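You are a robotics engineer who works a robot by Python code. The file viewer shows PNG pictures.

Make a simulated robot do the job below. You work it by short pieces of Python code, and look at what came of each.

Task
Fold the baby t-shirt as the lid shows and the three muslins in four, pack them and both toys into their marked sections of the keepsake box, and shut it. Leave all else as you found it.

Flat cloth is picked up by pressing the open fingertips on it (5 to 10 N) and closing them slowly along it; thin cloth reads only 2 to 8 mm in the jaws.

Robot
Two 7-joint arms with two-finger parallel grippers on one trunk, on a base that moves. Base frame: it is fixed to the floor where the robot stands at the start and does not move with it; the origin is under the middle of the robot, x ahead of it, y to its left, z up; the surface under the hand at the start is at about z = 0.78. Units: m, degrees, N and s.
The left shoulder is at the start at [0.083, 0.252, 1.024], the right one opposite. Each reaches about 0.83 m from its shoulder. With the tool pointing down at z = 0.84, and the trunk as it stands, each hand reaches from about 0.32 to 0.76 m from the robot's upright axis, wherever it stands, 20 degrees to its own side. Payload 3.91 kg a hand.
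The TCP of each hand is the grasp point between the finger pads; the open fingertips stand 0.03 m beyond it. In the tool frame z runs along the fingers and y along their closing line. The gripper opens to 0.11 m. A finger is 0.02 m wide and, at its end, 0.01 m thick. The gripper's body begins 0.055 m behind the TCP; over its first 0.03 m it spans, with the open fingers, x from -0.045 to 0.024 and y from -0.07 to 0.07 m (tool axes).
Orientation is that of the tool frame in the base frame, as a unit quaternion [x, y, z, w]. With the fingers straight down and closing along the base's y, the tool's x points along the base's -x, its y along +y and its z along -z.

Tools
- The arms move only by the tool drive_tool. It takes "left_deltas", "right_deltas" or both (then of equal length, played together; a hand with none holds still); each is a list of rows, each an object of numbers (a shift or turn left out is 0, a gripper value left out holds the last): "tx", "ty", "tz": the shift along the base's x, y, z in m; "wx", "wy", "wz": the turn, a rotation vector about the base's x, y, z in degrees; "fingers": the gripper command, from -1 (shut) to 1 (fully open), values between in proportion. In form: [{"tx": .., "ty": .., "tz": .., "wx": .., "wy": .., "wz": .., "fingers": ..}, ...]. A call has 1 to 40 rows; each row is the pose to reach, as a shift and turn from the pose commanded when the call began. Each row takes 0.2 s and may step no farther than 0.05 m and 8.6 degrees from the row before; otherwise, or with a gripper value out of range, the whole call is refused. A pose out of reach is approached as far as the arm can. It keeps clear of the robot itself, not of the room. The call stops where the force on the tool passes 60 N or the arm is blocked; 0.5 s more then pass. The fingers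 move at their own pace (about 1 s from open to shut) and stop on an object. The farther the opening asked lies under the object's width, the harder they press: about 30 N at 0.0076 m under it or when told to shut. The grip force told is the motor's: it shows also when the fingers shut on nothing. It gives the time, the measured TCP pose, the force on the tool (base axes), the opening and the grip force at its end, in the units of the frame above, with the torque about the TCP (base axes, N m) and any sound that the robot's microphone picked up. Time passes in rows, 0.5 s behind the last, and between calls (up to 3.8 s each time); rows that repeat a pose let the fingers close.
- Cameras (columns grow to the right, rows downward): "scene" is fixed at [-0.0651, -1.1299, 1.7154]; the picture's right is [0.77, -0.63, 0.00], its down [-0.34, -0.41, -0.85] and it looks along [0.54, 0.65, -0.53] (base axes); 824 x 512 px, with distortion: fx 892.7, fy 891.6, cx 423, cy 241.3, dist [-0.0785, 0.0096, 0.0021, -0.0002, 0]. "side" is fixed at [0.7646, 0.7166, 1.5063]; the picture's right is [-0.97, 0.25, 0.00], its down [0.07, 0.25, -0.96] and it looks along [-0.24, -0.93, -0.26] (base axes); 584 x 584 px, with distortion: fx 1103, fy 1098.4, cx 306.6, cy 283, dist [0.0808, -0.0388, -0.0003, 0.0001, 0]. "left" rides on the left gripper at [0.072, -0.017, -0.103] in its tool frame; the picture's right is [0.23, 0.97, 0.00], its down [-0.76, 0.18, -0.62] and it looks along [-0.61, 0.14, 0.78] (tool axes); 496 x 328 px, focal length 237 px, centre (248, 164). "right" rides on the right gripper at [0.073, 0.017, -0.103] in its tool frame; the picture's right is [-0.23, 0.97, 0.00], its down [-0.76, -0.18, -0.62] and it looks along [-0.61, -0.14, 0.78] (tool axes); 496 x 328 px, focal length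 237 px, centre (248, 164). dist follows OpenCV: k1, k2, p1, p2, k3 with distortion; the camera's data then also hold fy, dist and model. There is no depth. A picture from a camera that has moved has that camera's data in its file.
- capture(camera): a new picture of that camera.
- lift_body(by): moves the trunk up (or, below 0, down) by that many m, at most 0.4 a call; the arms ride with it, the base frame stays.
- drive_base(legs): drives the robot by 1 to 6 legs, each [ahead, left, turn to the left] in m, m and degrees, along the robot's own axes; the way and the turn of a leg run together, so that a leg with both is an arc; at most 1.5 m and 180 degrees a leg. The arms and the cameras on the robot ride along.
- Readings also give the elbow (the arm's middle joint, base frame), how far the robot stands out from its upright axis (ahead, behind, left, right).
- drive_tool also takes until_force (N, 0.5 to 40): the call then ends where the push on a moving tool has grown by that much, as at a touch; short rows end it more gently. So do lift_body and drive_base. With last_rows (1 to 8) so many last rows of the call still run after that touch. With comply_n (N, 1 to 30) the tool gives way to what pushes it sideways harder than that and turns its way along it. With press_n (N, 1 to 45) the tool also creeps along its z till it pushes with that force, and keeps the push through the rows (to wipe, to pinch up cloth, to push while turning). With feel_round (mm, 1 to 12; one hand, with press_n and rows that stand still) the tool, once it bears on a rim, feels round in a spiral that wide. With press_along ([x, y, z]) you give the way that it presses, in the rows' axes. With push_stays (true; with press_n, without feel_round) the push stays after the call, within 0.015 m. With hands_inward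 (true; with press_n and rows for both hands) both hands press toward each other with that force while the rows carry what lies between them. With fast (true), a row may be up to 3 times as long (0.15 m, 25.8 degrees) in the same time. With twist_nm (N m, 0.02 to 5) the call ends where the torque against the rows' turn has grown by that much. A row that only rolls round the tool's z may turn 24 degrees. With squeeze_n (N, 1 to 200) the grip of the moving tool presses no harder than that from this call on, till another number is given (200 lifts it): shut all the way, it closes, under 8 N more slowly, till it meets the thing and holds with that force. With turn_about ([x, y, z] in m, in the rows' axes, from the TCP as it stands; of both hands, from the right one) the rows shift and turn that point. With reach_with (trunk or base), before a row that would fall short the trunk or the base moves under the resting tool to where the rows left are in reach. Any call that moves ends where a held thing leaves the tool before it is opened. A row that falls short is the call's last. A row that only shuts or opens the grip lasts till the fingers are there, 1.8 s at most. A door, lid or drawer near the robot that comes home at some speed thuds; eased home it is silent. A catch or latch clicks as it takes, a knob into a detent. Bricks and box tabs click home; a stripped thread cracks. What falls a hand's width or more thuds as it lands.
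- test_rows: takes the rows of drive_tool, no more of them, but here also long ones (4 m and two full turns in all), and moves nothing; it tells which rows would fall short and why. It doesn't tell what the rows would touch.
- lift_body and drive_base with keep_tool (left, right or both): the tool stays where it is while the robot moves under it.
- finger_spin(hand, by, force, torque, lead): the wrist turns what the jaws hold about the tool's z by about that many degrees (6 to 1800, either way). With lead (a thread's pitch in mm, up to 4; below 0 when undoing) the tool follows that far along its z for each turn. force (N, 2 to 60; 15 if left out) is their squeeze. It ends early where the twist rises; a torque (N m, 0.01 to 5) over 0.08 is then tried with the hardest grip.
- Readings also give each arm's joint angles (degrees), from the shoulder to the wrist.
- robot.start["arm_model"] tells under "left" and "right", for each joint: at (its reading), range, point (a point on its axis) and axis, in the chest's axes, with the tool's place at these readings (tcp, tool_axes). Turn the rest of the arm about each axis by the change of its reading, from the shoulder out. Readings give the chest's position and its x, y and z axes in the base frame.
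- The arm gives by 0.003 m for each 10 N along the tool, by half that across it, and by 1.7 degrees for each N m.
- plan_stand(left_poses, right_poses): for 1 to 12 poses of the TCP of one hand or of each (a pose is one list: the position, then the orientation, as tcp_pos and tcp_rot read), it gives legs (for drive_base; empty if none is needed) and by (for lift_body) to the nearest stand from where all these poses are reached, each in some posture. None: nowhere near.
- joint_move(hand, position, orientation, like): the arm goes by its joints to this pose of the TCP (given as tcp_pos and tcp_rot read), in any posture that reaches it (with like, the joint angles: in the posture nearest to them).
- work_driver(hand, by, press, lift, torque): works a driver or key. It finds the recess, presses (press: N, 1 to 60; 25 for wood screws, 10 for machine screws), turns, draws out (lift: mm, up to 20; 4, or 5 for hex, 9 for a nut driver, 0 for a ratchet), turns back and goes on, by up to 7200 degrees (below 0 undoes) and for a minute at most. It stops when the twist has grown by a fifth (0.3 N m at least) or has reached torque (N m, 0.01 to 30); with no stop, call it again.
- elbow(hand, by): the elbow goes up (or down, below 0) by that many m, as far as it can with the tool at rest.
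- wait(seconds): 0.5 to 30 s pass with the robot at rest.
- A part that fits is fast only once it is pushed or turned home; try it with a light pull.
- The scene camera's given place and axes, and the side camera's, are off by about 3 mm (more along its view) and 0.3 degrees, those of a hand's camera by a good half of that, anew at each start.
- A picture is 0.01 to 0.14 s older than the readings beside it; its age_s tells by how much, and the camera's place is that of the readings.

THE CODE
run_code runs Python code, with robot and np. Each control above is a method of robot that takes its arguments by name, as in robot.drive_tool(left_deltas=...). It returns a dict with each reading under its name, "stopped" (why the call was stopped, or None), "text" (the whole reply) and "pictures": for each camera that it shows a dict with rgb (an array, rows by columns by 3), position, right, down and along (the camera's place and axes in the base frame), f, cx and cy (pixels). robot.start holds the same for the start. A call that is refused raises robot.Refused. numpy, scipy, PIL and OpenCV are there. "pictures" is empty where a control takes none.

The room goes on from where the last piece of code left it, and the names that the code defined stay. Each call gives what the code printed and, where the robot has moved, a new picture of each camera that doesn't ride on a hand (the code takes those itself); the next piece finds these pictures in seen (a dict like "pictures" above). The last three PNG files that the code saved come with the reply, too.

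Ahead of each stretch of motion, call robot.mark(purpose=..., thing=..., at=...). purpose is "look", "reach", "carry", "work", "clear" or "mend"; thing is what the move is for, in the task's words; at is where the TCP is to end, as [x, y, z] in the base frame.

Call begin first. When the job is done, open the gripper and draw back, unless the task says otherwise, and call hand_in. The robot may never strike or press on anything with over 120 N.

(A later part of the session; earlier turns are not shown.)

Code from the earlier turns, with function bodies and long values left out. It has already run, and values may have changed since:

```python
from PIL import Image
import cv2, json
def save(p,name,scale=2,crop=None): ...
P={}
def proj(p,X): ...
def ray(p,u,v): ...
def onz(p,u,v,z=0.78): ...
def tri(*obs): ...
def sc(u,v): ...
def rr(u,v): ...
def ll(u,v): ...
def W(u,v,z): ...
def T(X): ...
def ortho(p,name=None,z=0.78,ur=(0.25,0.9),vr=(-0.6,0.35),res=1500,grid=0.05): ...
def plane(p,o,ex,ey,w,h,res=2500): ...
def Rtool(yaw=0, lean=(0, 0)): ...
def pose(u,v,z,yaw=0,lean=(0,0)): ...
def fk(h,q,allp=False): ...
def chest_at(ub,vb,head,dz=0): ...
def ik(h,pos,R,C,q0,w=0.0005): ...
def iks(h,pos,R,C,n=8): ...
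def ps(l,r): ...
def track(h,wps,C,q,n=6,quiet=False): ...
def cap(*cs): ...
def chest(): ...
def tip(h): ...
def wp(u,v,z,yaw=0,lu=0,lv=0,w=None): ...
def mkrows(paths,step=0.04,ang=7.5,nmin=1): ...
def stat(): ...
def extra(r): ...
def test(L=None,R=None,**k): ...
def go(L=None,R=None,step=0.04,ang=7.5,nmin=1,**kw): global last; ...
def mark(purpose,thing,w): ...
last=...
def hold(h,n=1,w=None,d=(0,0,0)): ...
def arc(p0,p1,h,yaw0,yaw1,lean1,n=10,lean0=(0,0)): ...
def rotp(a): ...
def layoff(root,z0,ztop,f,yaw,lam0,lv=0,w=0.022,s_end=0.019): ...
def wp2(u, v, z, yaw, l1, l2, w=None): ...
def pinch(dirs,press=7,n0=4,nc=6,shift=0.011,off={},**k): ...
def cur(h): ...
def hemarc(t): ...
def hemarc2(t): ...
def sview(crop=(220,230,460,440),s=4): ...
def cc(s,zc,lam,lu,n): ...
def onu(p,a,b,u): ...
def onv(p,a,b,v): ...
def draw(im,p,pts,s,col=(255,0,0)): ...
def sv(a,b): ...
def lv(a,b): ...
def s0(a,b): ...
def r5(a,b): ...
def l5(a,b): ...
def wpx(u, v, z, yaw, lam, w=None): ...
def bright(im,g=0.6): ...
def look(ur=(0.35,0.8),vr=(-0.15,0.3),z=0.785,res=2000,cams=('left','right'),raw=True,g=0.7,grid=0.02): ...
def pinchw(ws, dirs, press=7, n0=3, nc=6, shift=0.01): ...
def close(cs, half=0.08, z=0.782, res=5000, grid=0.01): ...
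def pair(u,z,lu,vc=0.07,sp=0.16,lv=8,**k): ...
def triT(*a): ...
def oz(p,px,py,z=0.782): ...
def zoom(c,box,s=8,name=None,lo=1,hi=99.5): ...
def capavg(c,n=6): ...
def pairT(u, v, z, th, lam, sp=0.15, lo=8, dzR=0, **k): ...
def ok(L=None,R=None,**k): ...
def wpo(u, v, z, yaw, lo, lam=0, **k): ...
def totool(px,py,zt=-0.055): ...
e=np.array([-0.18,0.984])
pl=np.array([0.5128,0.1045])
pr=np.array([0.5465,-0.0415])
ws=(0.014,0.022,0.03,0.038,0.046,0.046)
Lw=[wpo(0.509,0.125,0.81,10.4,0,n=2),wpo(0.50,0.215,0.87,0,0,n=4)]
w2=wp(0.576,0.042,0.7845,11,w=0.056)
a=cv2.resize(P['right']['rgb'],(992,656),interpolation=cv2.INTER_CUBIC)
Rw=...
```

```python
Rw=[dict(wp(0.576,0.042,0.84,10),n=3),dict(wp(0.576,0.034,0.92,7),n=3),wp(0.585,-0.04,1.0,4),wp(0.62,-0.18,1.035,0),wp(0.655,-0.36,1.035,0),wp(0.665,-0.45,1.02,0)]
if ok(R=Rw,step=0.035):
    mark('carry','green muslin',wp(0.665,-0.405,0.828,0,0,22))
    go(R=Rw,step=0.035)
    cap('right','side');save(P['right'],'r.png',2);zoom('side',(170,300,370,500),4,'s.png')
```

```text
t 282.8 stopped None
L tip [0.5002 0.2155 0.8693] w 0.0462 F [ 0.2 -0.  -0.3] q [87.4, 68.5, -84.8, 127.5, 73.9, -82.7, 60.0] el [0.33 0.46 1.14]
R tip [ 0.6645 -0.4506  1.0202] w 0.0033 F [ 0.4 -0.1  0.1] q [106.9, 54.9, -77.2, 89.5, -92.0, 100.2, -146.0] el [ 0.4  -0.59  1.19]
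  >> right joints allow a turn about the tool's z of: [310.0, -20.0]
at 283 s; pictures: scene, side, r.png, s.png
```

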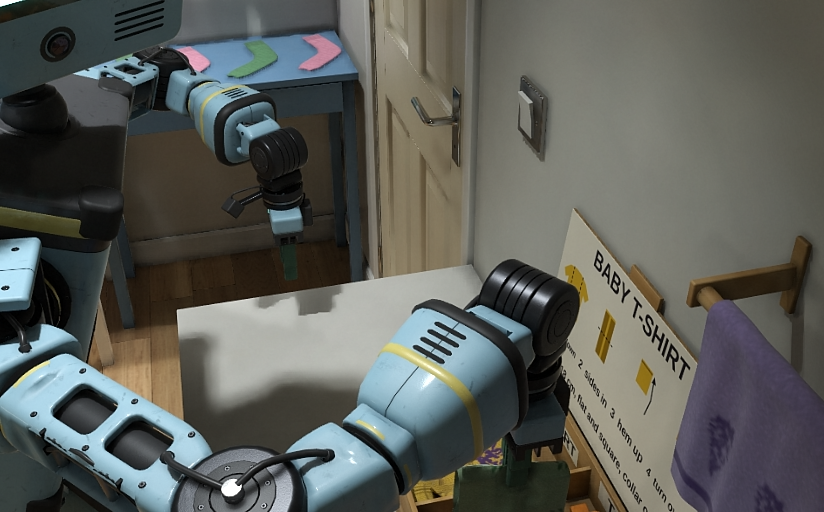

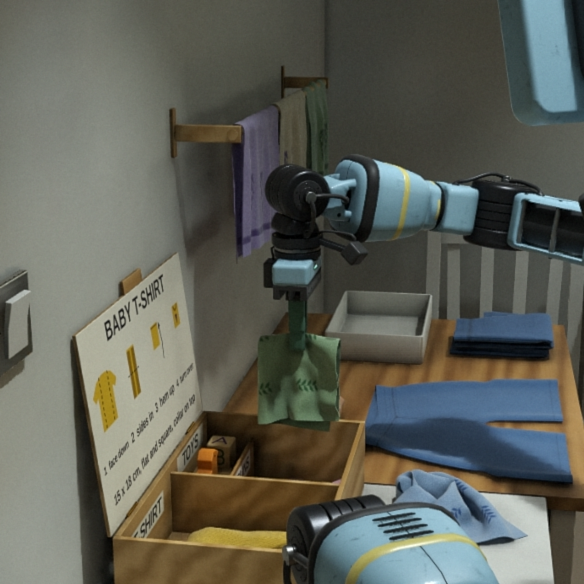

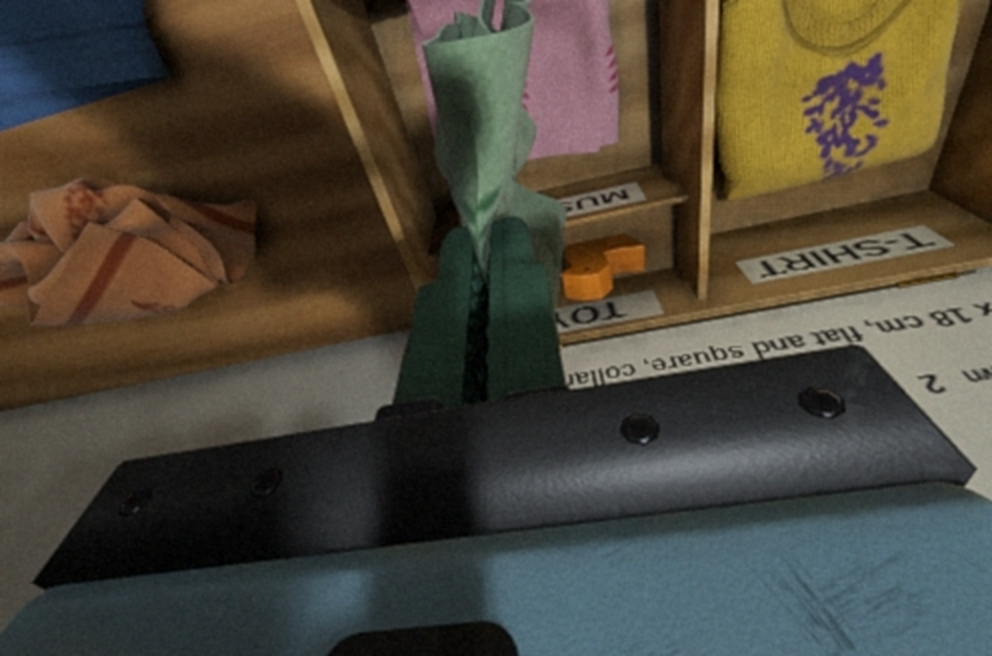

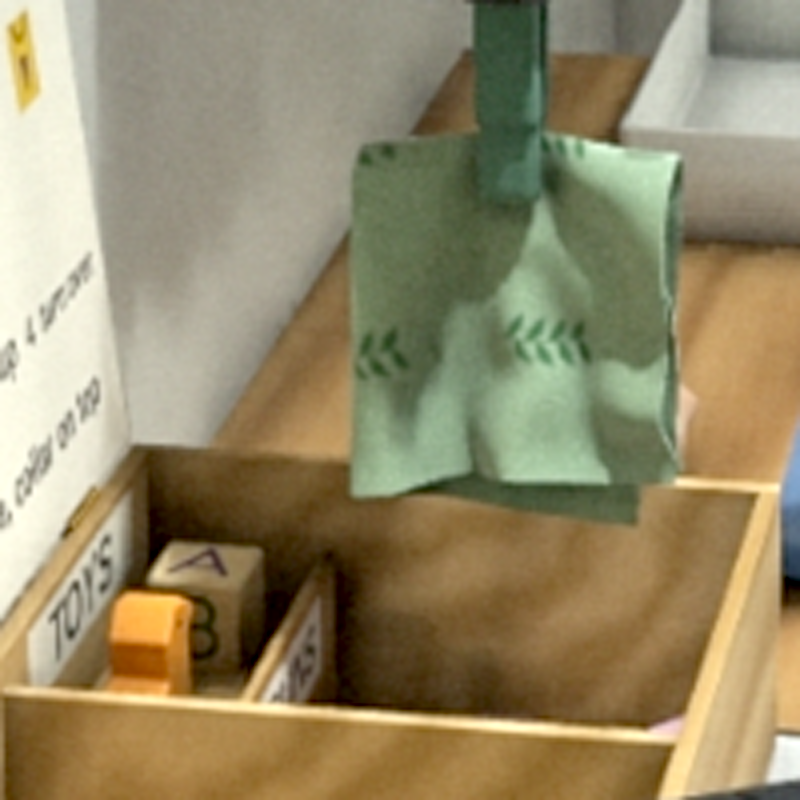

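```python
Rw=[dict(wp(0.665,-0.482,0.965,0),n=3),dict(wp(0.665,-0.497,0.916,0,0,5),n=3),dict(wp(0.665,-0.472,0.896,0,0,10),n=2),dict(wp(0.665,-0.445,0.868,0,0,15),n=2),dict(wp(0.665,-0.42,0.843,0,0,21),n=2),dict(wp(0.665,-0.403,0.828,0,0,25),n=2)]
if ok(R=Rw):
    go(R=Rw)
    capavg('right',2);save(P['right'],'raw.png',2)
    Image.fromarray(bright(ortho(P['right'],z=0.805,ur=(0.55,0.80),vr=(-0.56,-0.30),res=3000,grid=0.02),0.6)).save('ort.png')
    cap('side');zoom('side',(170,330,370,530),4,'s.png')
```

```text
t 288.9 stopped None
L tip [0.5002 0.2155 0.8693] w 0.0462 F [ 0.   0.  -0.1] q [87.4, 68.5, -84.8, 127.6, 73.9, -82.7, 60.0] el [0.33 0.46 1.14]
R tip [ 0.6653 -0.4023  0.8275] w 0.0033 F [ 0.8 -0.2  1.1] q [93.7, 37.3, -93.8, 85.5, -118.3, 94.8, -128.5] el [ 0.45 -0.52  1.11]
  >> right joints allow a turn about the tool's z of: [320.0, -40.0]
at 289 s; pictures: scene, side, raw.png, ort.png, s.png
```

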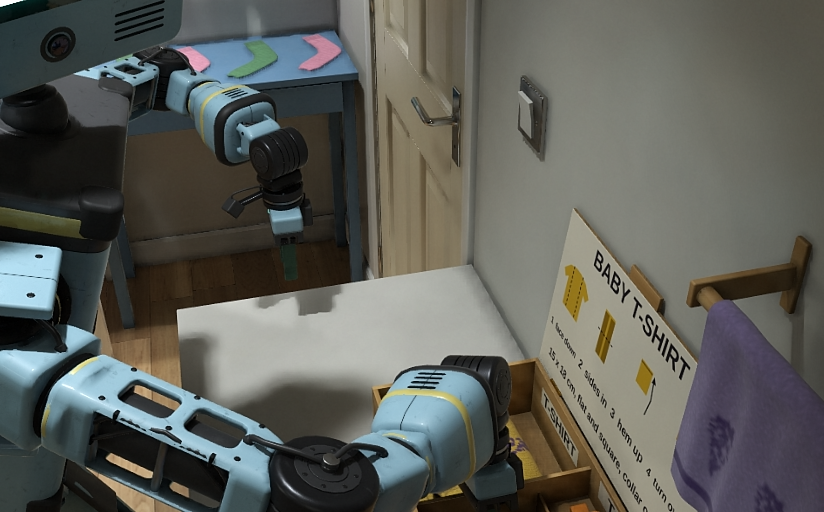

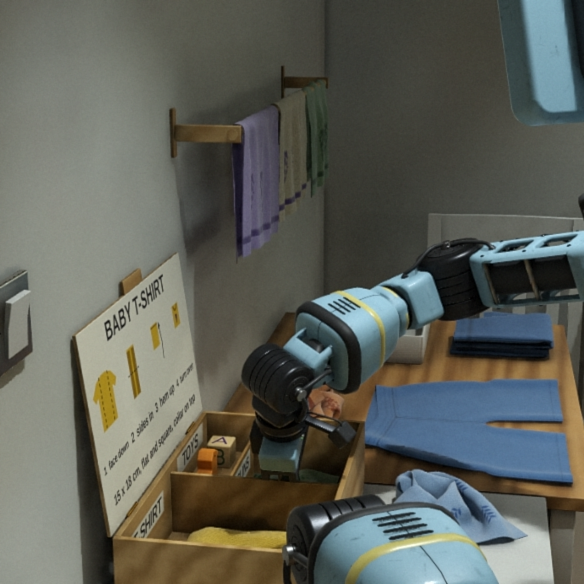

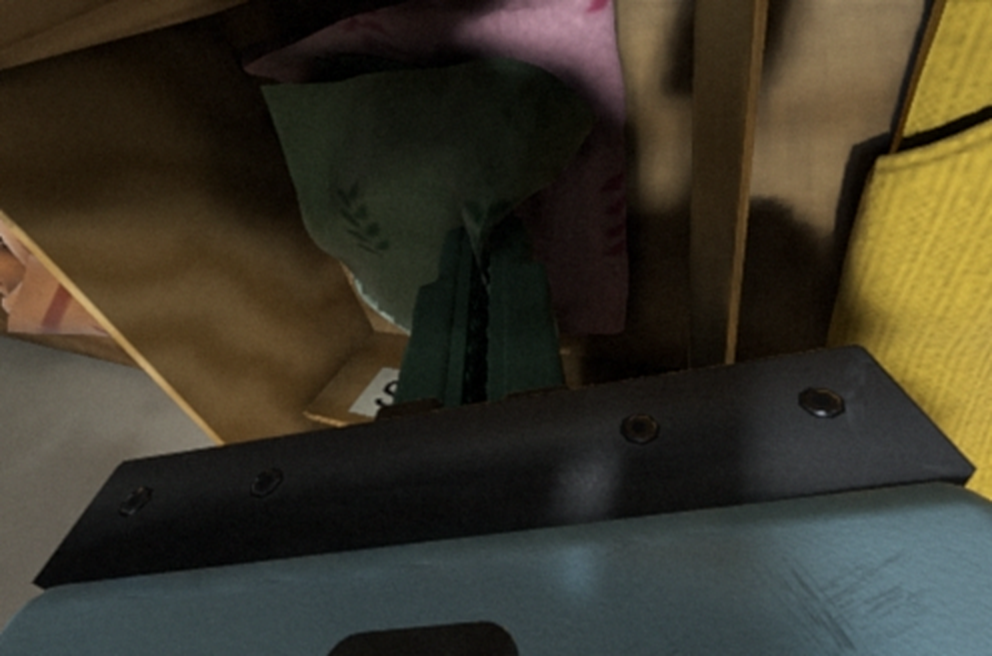

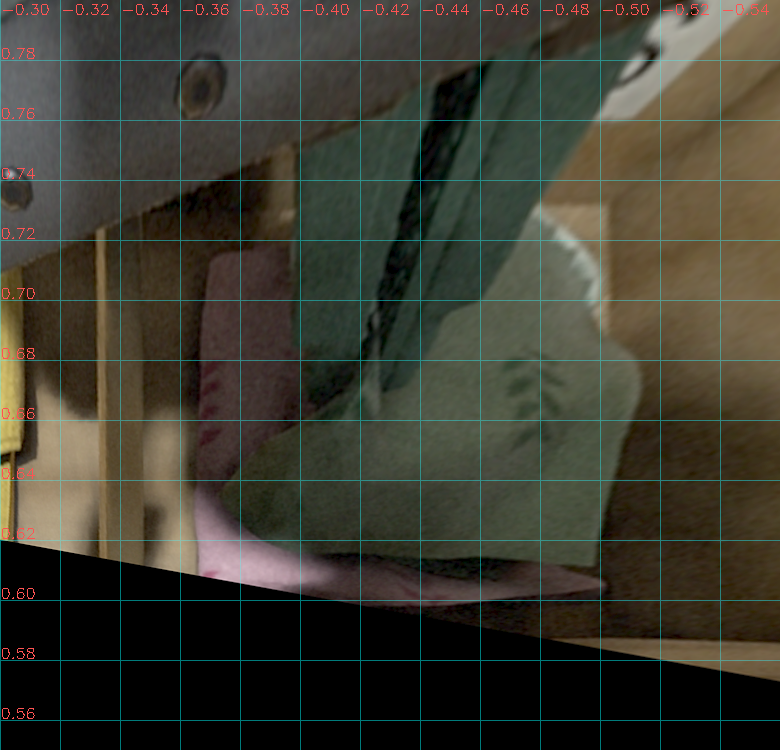

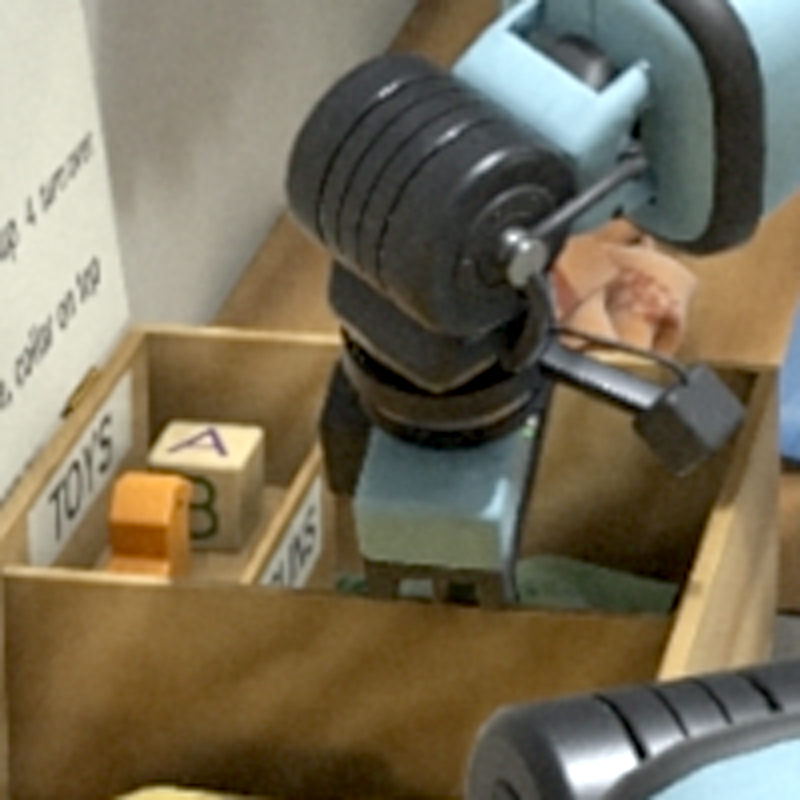

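```python
Rw=[dict(wp(0.665,-0.403,0.828,0,0,25,w=0.015),n=2),dict(wp(0.665,-0.388,0.86,0,0,22,w=0.016),n=3),dict(wp(0.655,-0.42,0.915,0,3,5,w=0.016),n=3)]
mark('clear','green muslin',Rw[-1])
go(R=Rw)
capavg('right',3);PR1=P['right']
save(P['right'],'raw.png',2)
Image.fromarray(bright(ortho(P['right'],z=0.81,ur=(0.55,0.80),vr=(-0.56,-0.30),res=3000,grid=0.02),0.6)).save('ort.png')
cap('side');zoom('side',(170,330,370,530),4,'s.png')
```

```text
t 291.3 stopped None
L tip [0.5002 0.2158 0.8691] w 0.0462 F [ 0.1  0.4 -0.2] q [87.4, 68.5, -84.8, 127.5, 73.9, -82.7, 60.0] el [0.33 0.46 1.14]
R tip [ 0.6554 -0.4204  0.9157] w 0.0147 F [ 0.3 -0.1  0.4] q [98.0, 50.4, -82.3, 91.5, -100.0, 93.7, -139.8] el [ 0.41 -0.58  1.15]
  >> right joints allow a turn about the tool's z of: [310.0, -30.0]
at 291 s; pictures: scene, side, raw.png, ort.png, s.png
```

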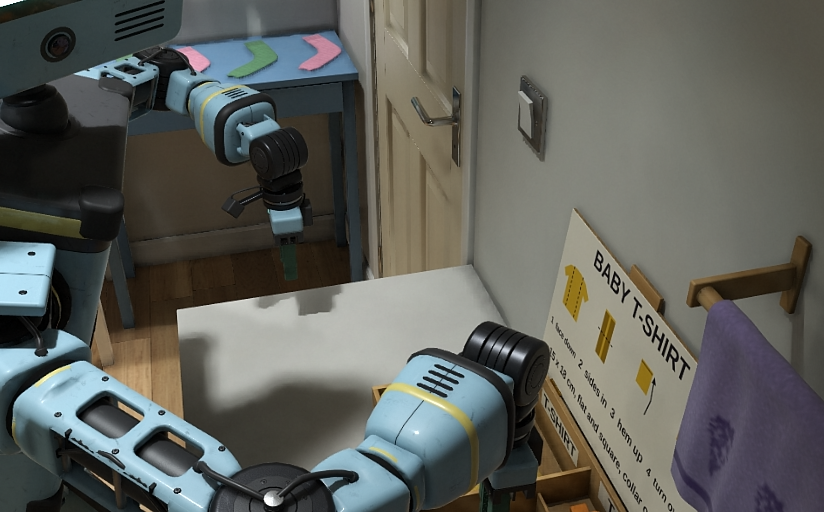

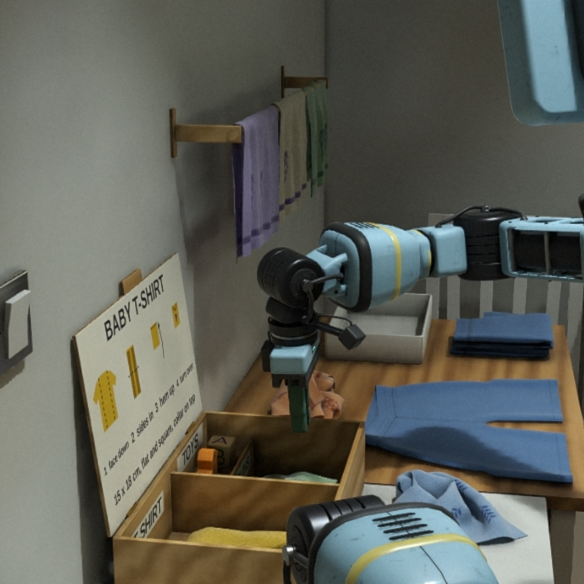

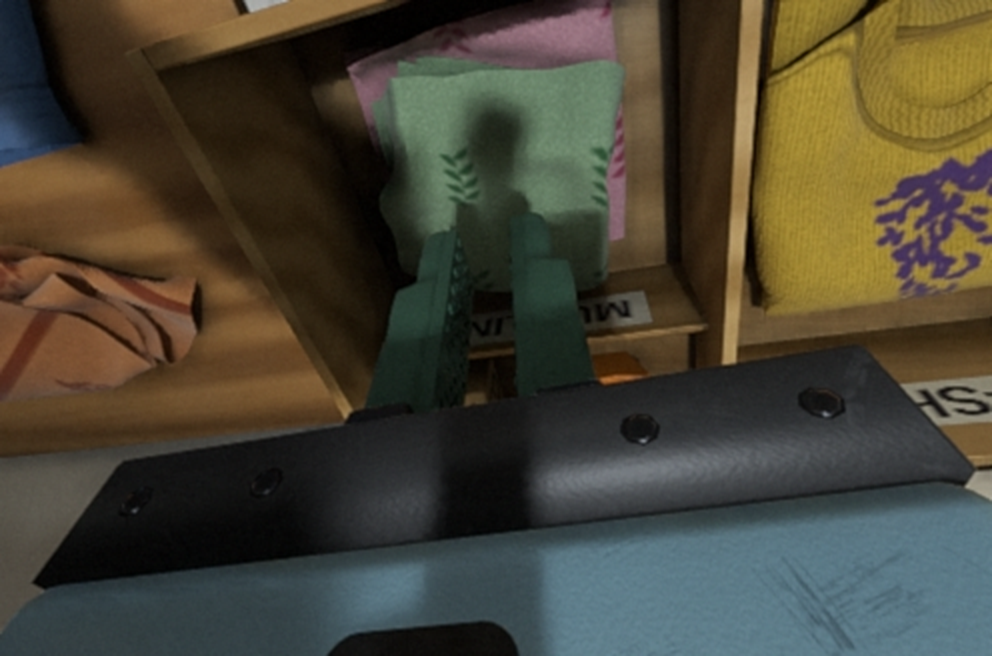

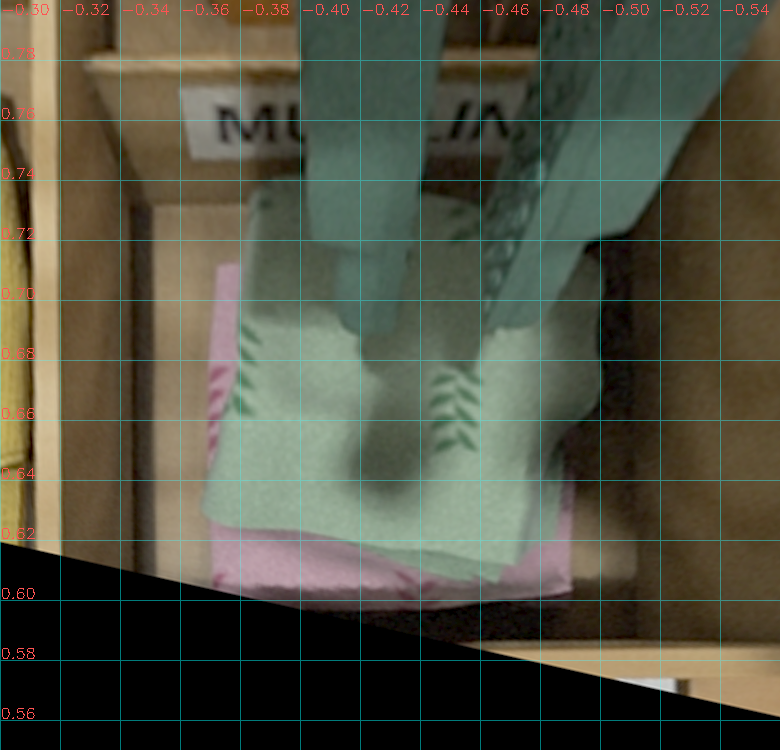

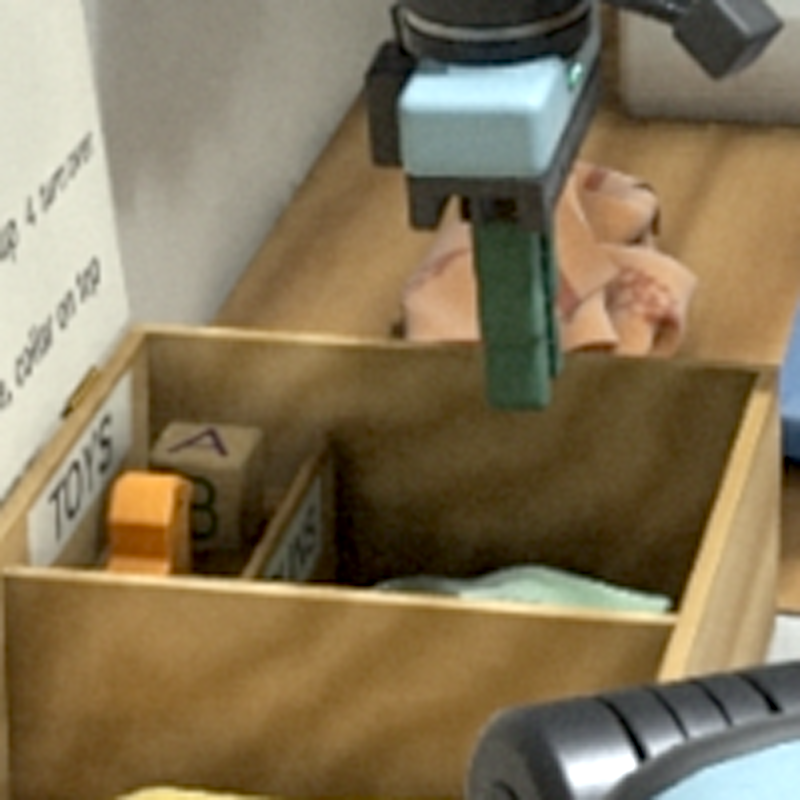

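```python
R2=[wp(0.55,-0.42,0.94,-5,7,3,w=0.03),wp(0.425,-0.405,0.915,-20,12,0,w=0.05)]
if ok(R=R2):
    mark('reach','blue muslin',R2[-1])
    go(R=R2)
    capavg('right',3);capavg('side',2);PB1=P['right'];PS1=P['side']
    Image.fromarray(bright(cv2.resize(P['right']['rgb'],None,fx=3,fy=3,interpolation=cv2.INTER_CUBIC),0.7)).save('raw.png')
    Image.fromarray(bright(ortho(P['right'],z=0.785,ur=(0.30,0.60),vr=(-0.60,-0.30),res=3300,grid=0.02),0.7)).save('ort.png')
    zoom('side',(360,450,560,584),6,'s.png')
```

```text
t 293.1 stopped None
L tip [0.4999 0.2154 0.8691] w 0.0462 F [ 0.   0.2 -0.1] q [87.3, 68.5, -84.9, 127.4, 73.8, -82.6, 60.0] el [0.32 0.46 1.14]
R tip [ 0.4242 -0.405   0.9141] w 0.0497 F [ 0.2 -0.6  1.2] q [89.9, 75.3, -81.8, 134.8, -91.3, 91.6, -100.5] el [ 0.29 -0.65  1.16]
  >> right joints allow a turn about the tool's z of: [270.0, -70.0]
at 293 s; pictures: scene, side, raw.png, ort.png, s.png
```

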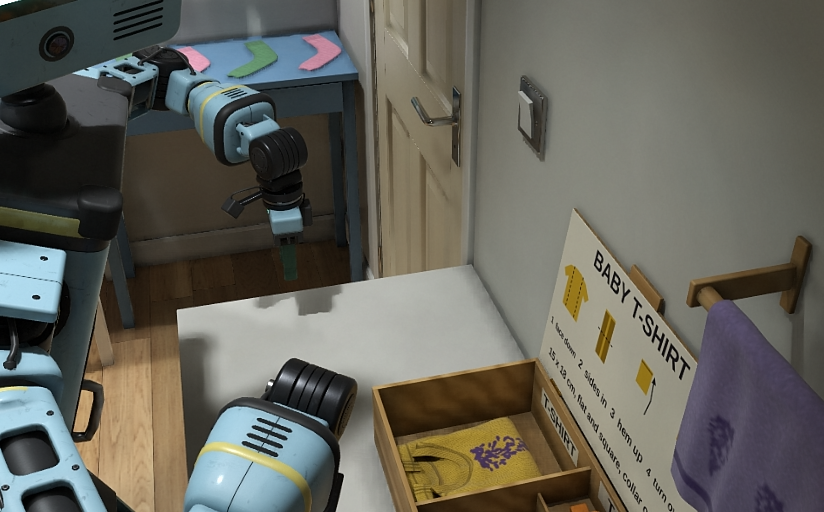

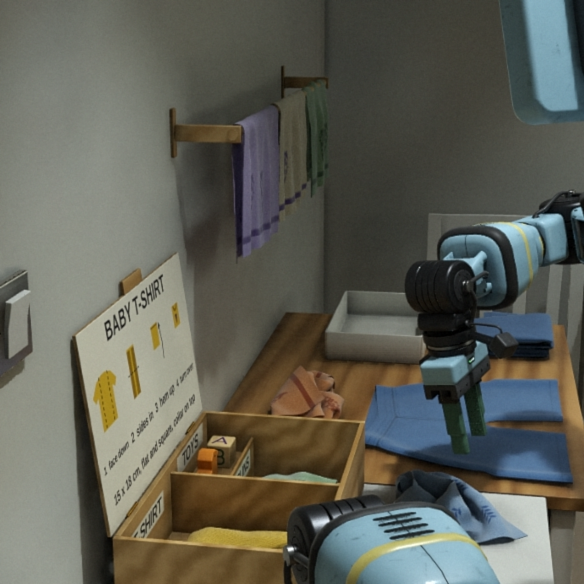

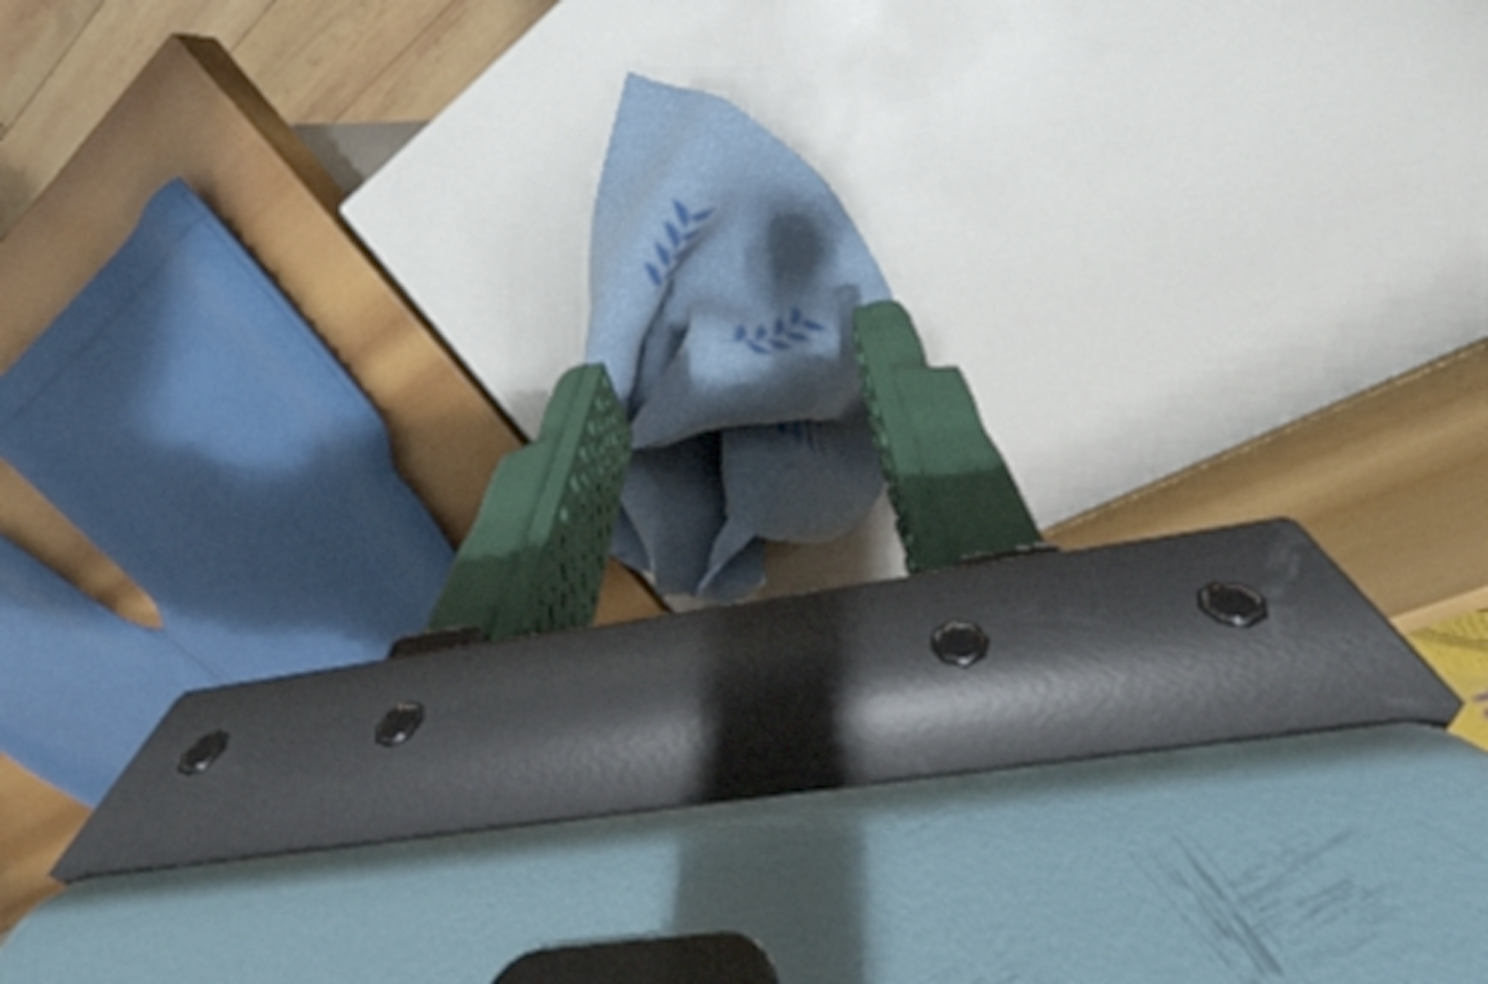

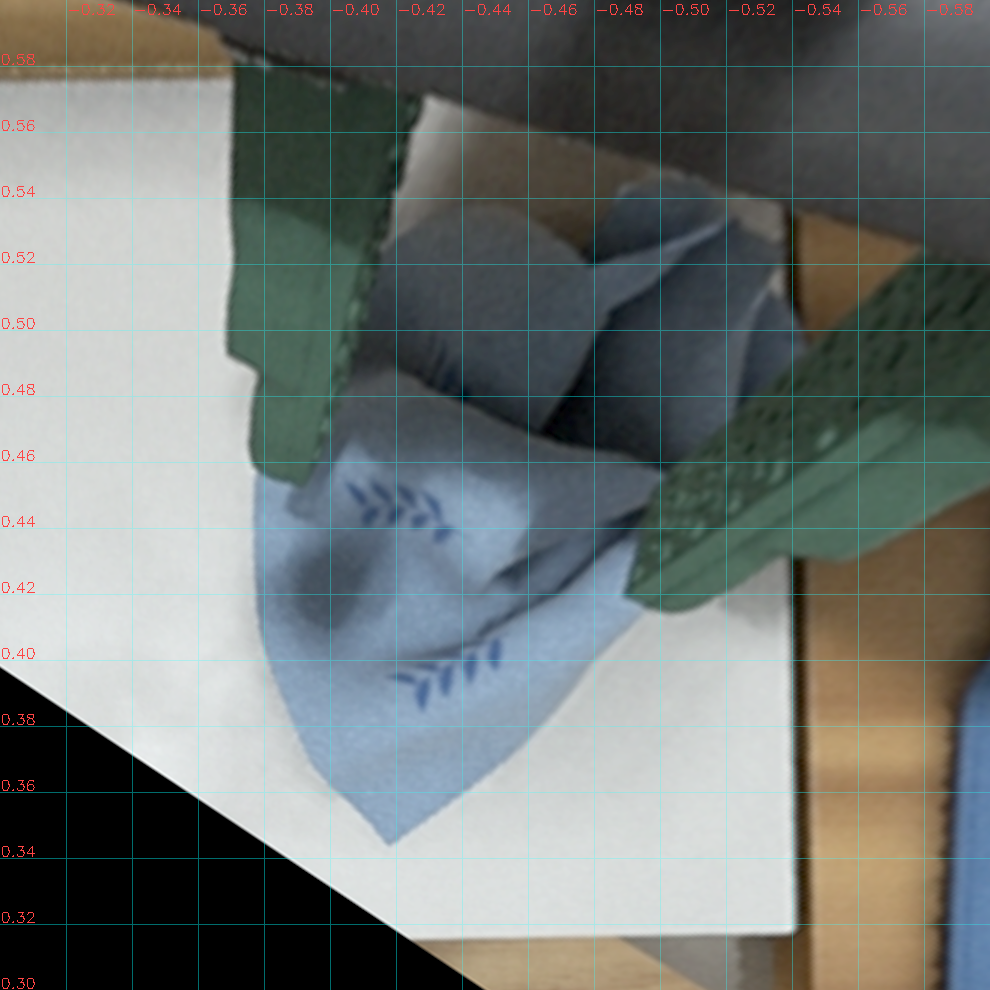

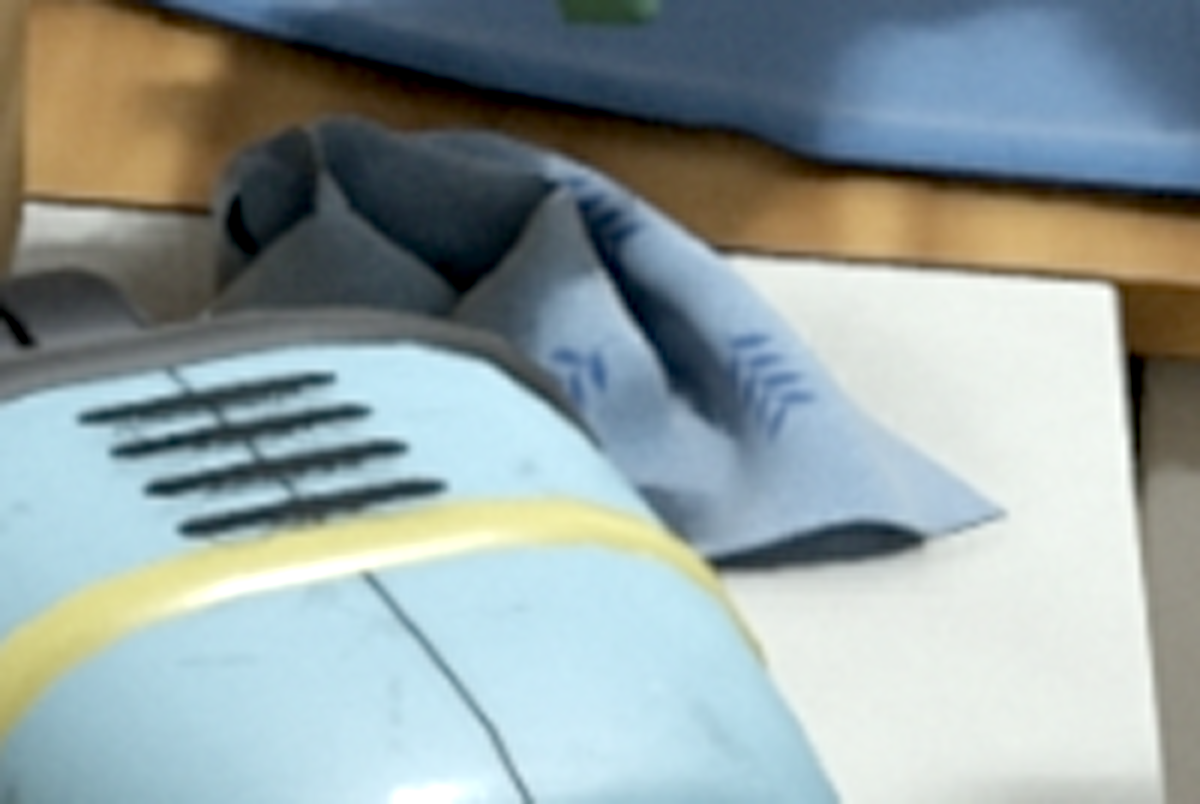

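```python
w0=wpo(0.376,-0.411,0.822,-57,0,13,w=0.05);w2=wpo(0.376,-0.411,0.7825,-57,0,8,w=0.05)
if ok(R=[w0,w2]):
    mark('reach','blue muslin',w2)
    go(R=[w0])
    close({'right':(0.40,-0.42)},half=0.09,z=0.783,res=5000)
```

```text
t 294.6 stopped None
L tip [0.5    0.2155 0.8691] w 0.0462 F [ 0.  -0.1 -0.1] q [87.3, 68.5, -84.9, 127.4, 73.8, -82.6, 60.0] el [0.32 0.46 1.14]
R tip [ 0.3758 -0.4111  0.822 ] w 0.0497 F [-0.1 -0.4  0.1] q [73.8, 86.2, -89.2, 136.4, -105.5, 63.6, -72.9] el [ 0.22 -0.67  1.17]
  >> right joints allow a turn about the tool's z of: [240.0, -100.0]
at 295 s; pictures: scene, side, raw.png, ort.png
```

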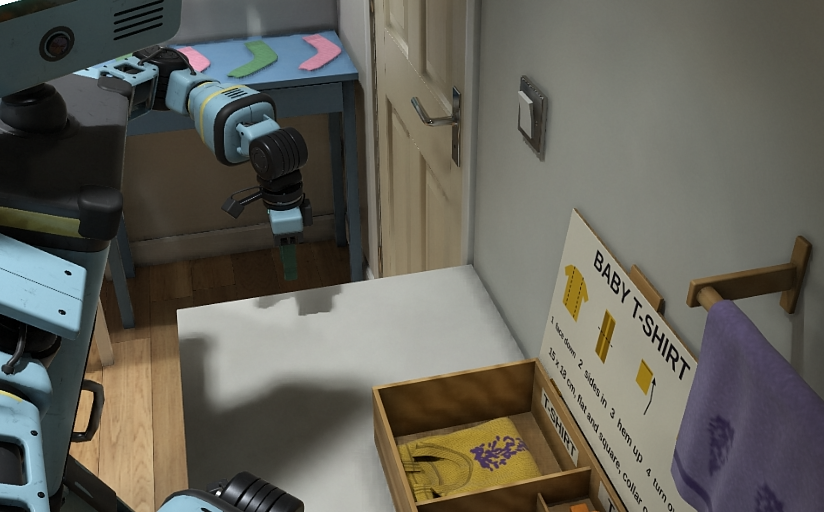

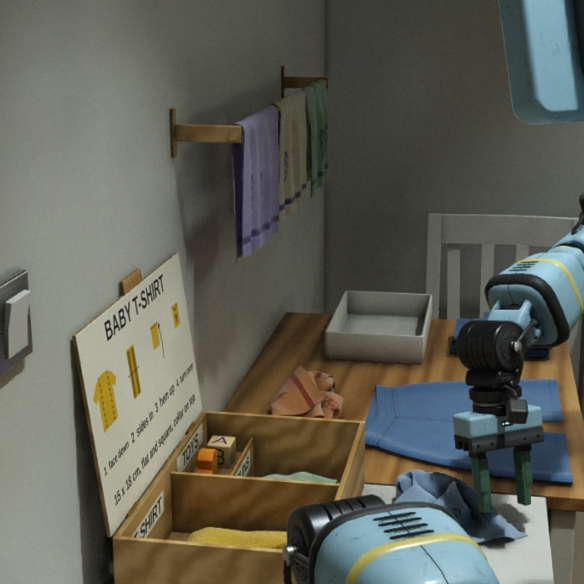

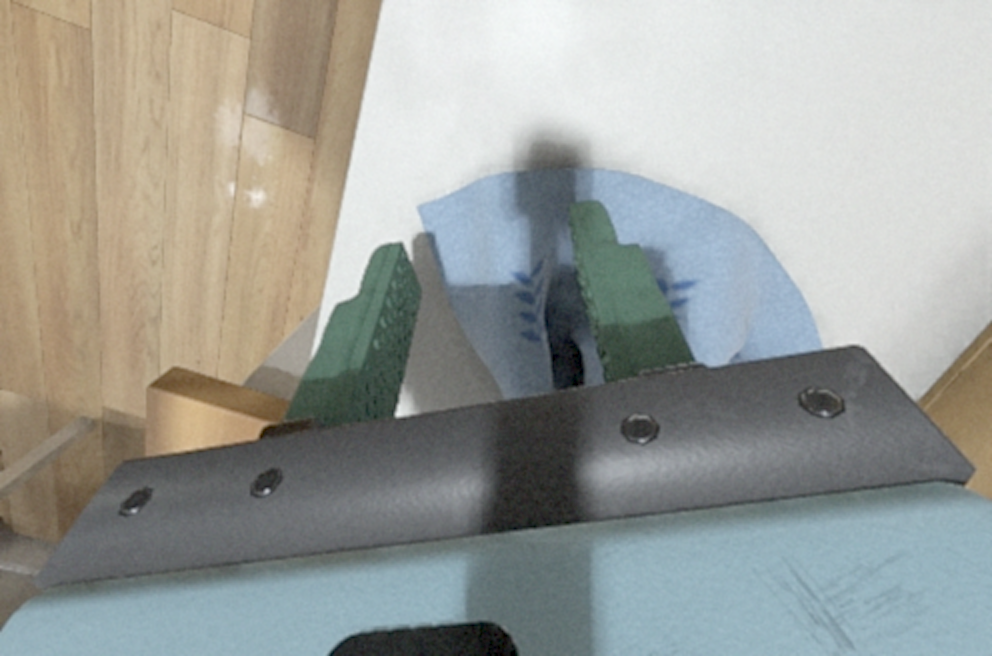

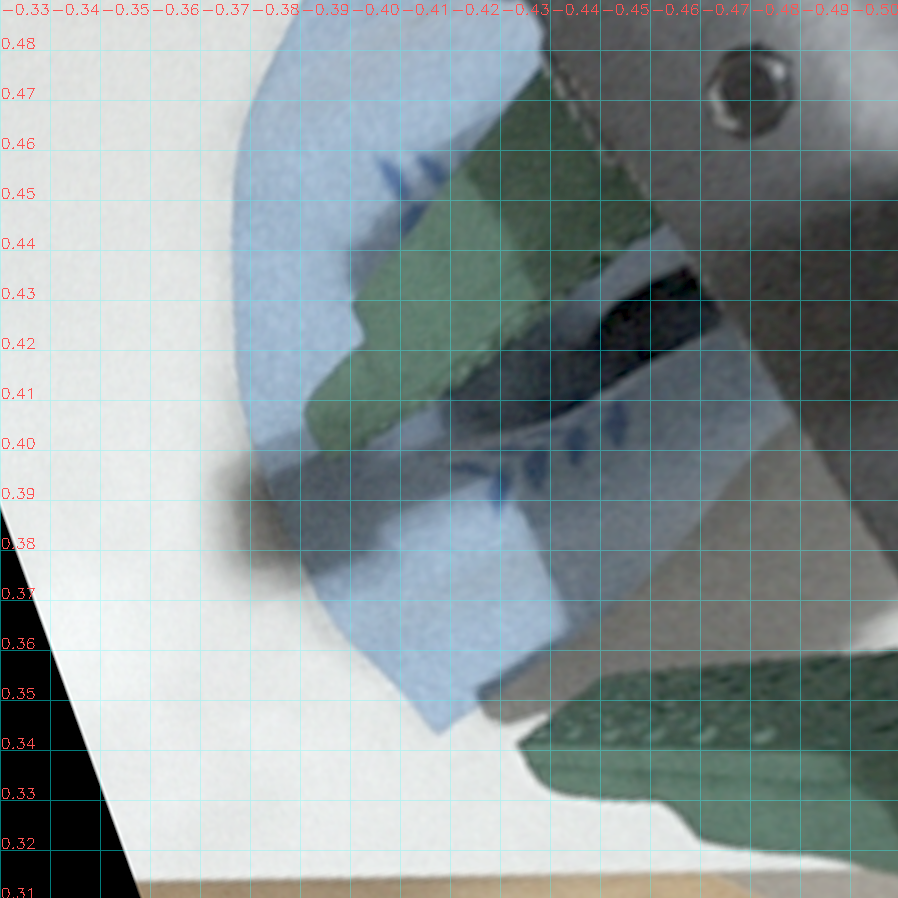

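```python
w2=wpo(0.3757,-0.408,0.7825,-57,0,6,w=0.05)
if not ok(R=[dict(w2,n=3)]): w2=wpo(0.3757,-0.408,0.7828,-57,0,8,w=0.05)
go(R=[dict(w2,n=4)])
pinchw({'R':w2},{'R':(0.84,0.54)},press=7,n0=3,nc=8,shift=0.008)
capavg('right',2)
Image.fromarray(bright(cv2.resize(P['right']['rgb'],None,fx=2.5,fy=2.5,interpolation=cv2.INTER_CUBIC),0.8)).save('raw.png')
```

```text
t 295.7 stopped None
L tip [0.5    0.2154 0.8691] w 0.0462 F [ 0.1 -0.   0. ] q [87.3, 68.5, -84.9, 127.4, 73.8, -82.6, 60.0] el [0.33 0.46 1.14]
R tip [ 0.3764 -0.4079  0.7828] w 0.0497 F [ 0.3 -0.1  0.7] q [69.0, 80.8, -92.1, 136.1, -122.1, 63.7, -62.2] el [ 0.24 -0.66  1.14]
  >> right joints allow a turn about the tool's z of: [230.0, -110.0]
t 298.8 stopped None
L tip [0.4998 0.2156 0.869 ] w 0.0462 F [ 0.1 -0.   0. ] q [87.3, 68.5, -84.9, 127.4, 73.7, -82.6, 60.0] el [0.33 0.46 1.14]
R tip [ 0.3814 -0.4036  0.7797] w 0.0026 F [-1.8 -0.9  6.4] q [69.2, 79.2, -91.5, 135.5, -121.5, 65.2, -61.3] el [ 0.25 -0.66  1.13]
  >> left_mean force: [0.06, -0.12, -0.06]
  >> right_mean force: [-2.01, -0.4, 7.65]
  >> right joints allow a turn about the tool's z of: [230.0, -110.0]
at 299 s; pictures: scene, side, raw.png
```

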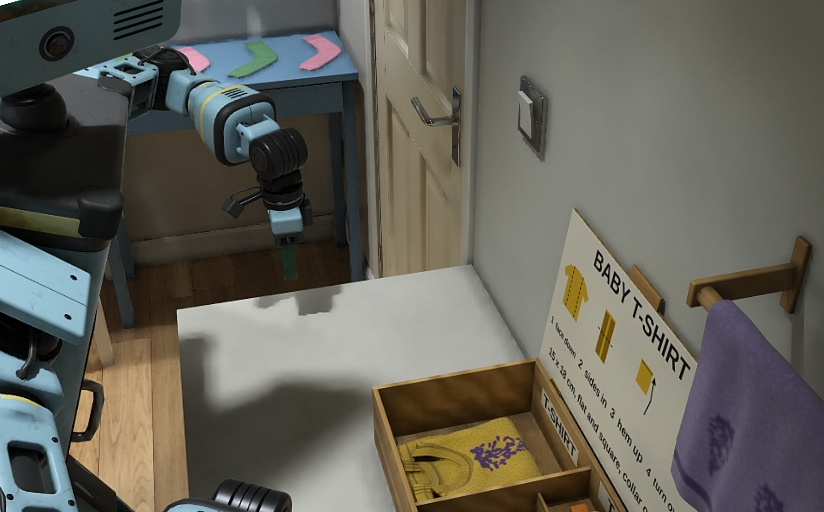

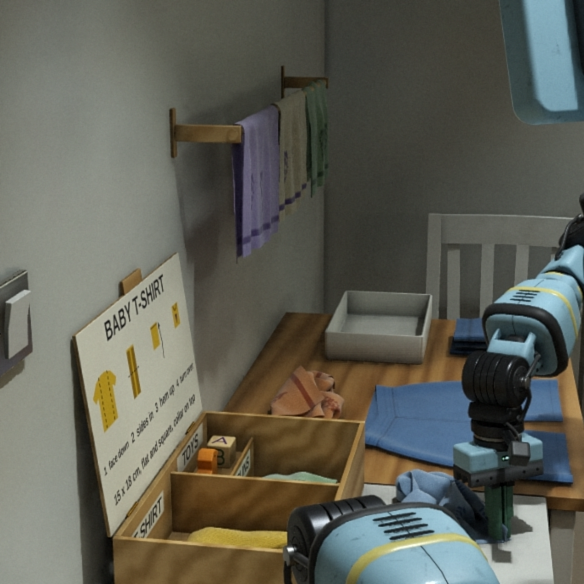

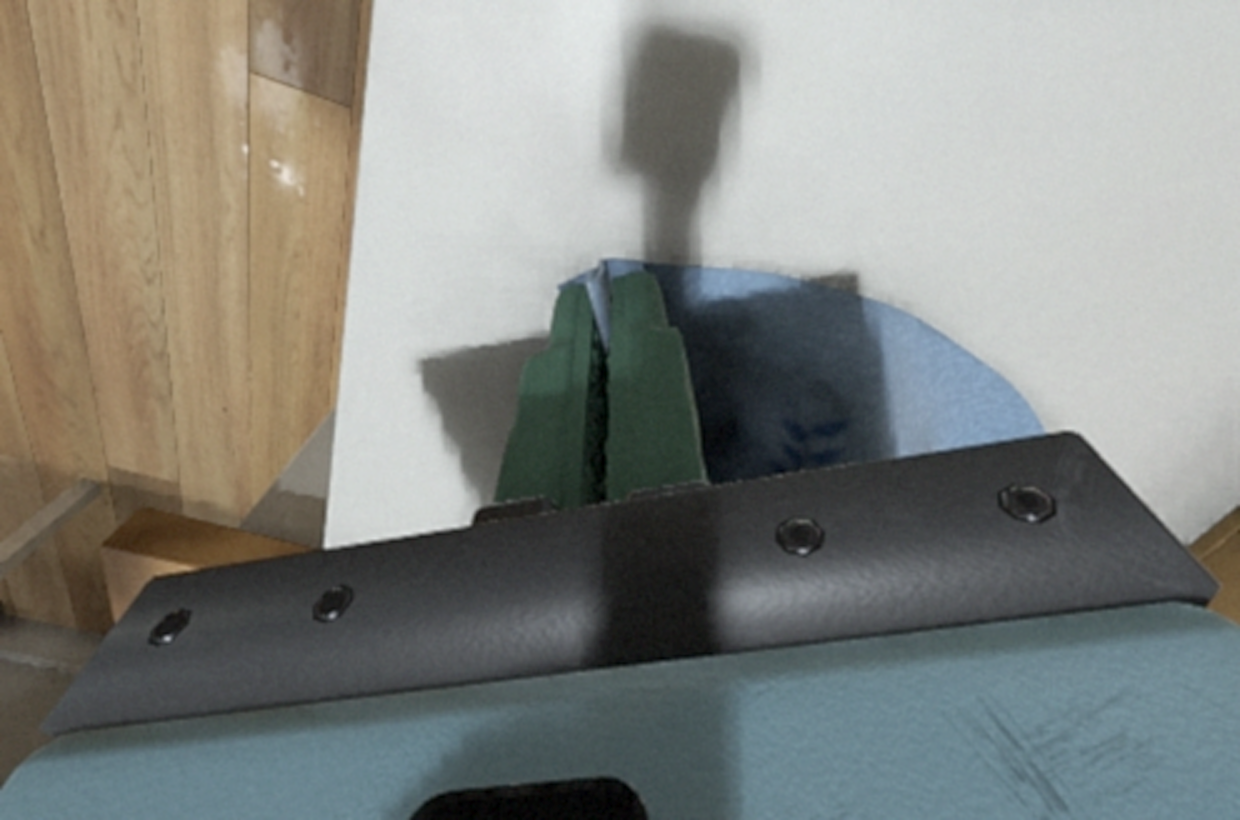

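```python
Rw=[dict(wp(0.42,-0.40,0.86,-50,8,-7),n=3),dict(wp(0.46,-0.33,1.02,-28,12,0),n=5),dict(wp(0.47,-0.18,1.135,0,18,10),n=6)]
Lw=[dict(wp(0.49,0.235,0.885,-10,2,0,w=0.05),n=3),dict(wp(0.46,0.275,0.915,-32,5,0),n=5),dict(wp(0.43,0.30,0.94,-55,8,0),n=6)]
if ok(Lw,Rw):
    mark('carry','blue muslin',Rw[-1])
    go(L=Lw,R=Rw)
    cap('left','right','side','scene')
    Image.fromarray(bright(np.hstack([cv2.resize(P[c]['rgb'],(992,656),interpolation=cv2.INTER_CUBIC) for c in ('left','right')]))).save('raw.png')
    zoom('side',(330,280,560,584),3,'s.png')
```

```text
t 302.2 stopped None
L tip [0.4299 0.2992 0.9401] w 0.0491 F [ 0.  -0.1 -0.2] q [92.4, 88.6, -79.8, 133.5, 90.2, -90.2, -9.7] el [0.22 0.5  1.19]
R tip [ 0.4709 -0.1804  1.1354] w 0.0026 F [ 0.3 -0.5  1.6] q [132.6, 23.3, -89.9, 106.5, -50.5, 104.2, -94.2] el [ 0.48 -0.44  1.32]
  >> left joints allow a turn about the tool's z of: [160.0, -180.0]
  >> right joints allow a turn about the tool's z of: [290.0, -80.0]
at 302 s; pictures: scene, side, raw.png, s.png
```

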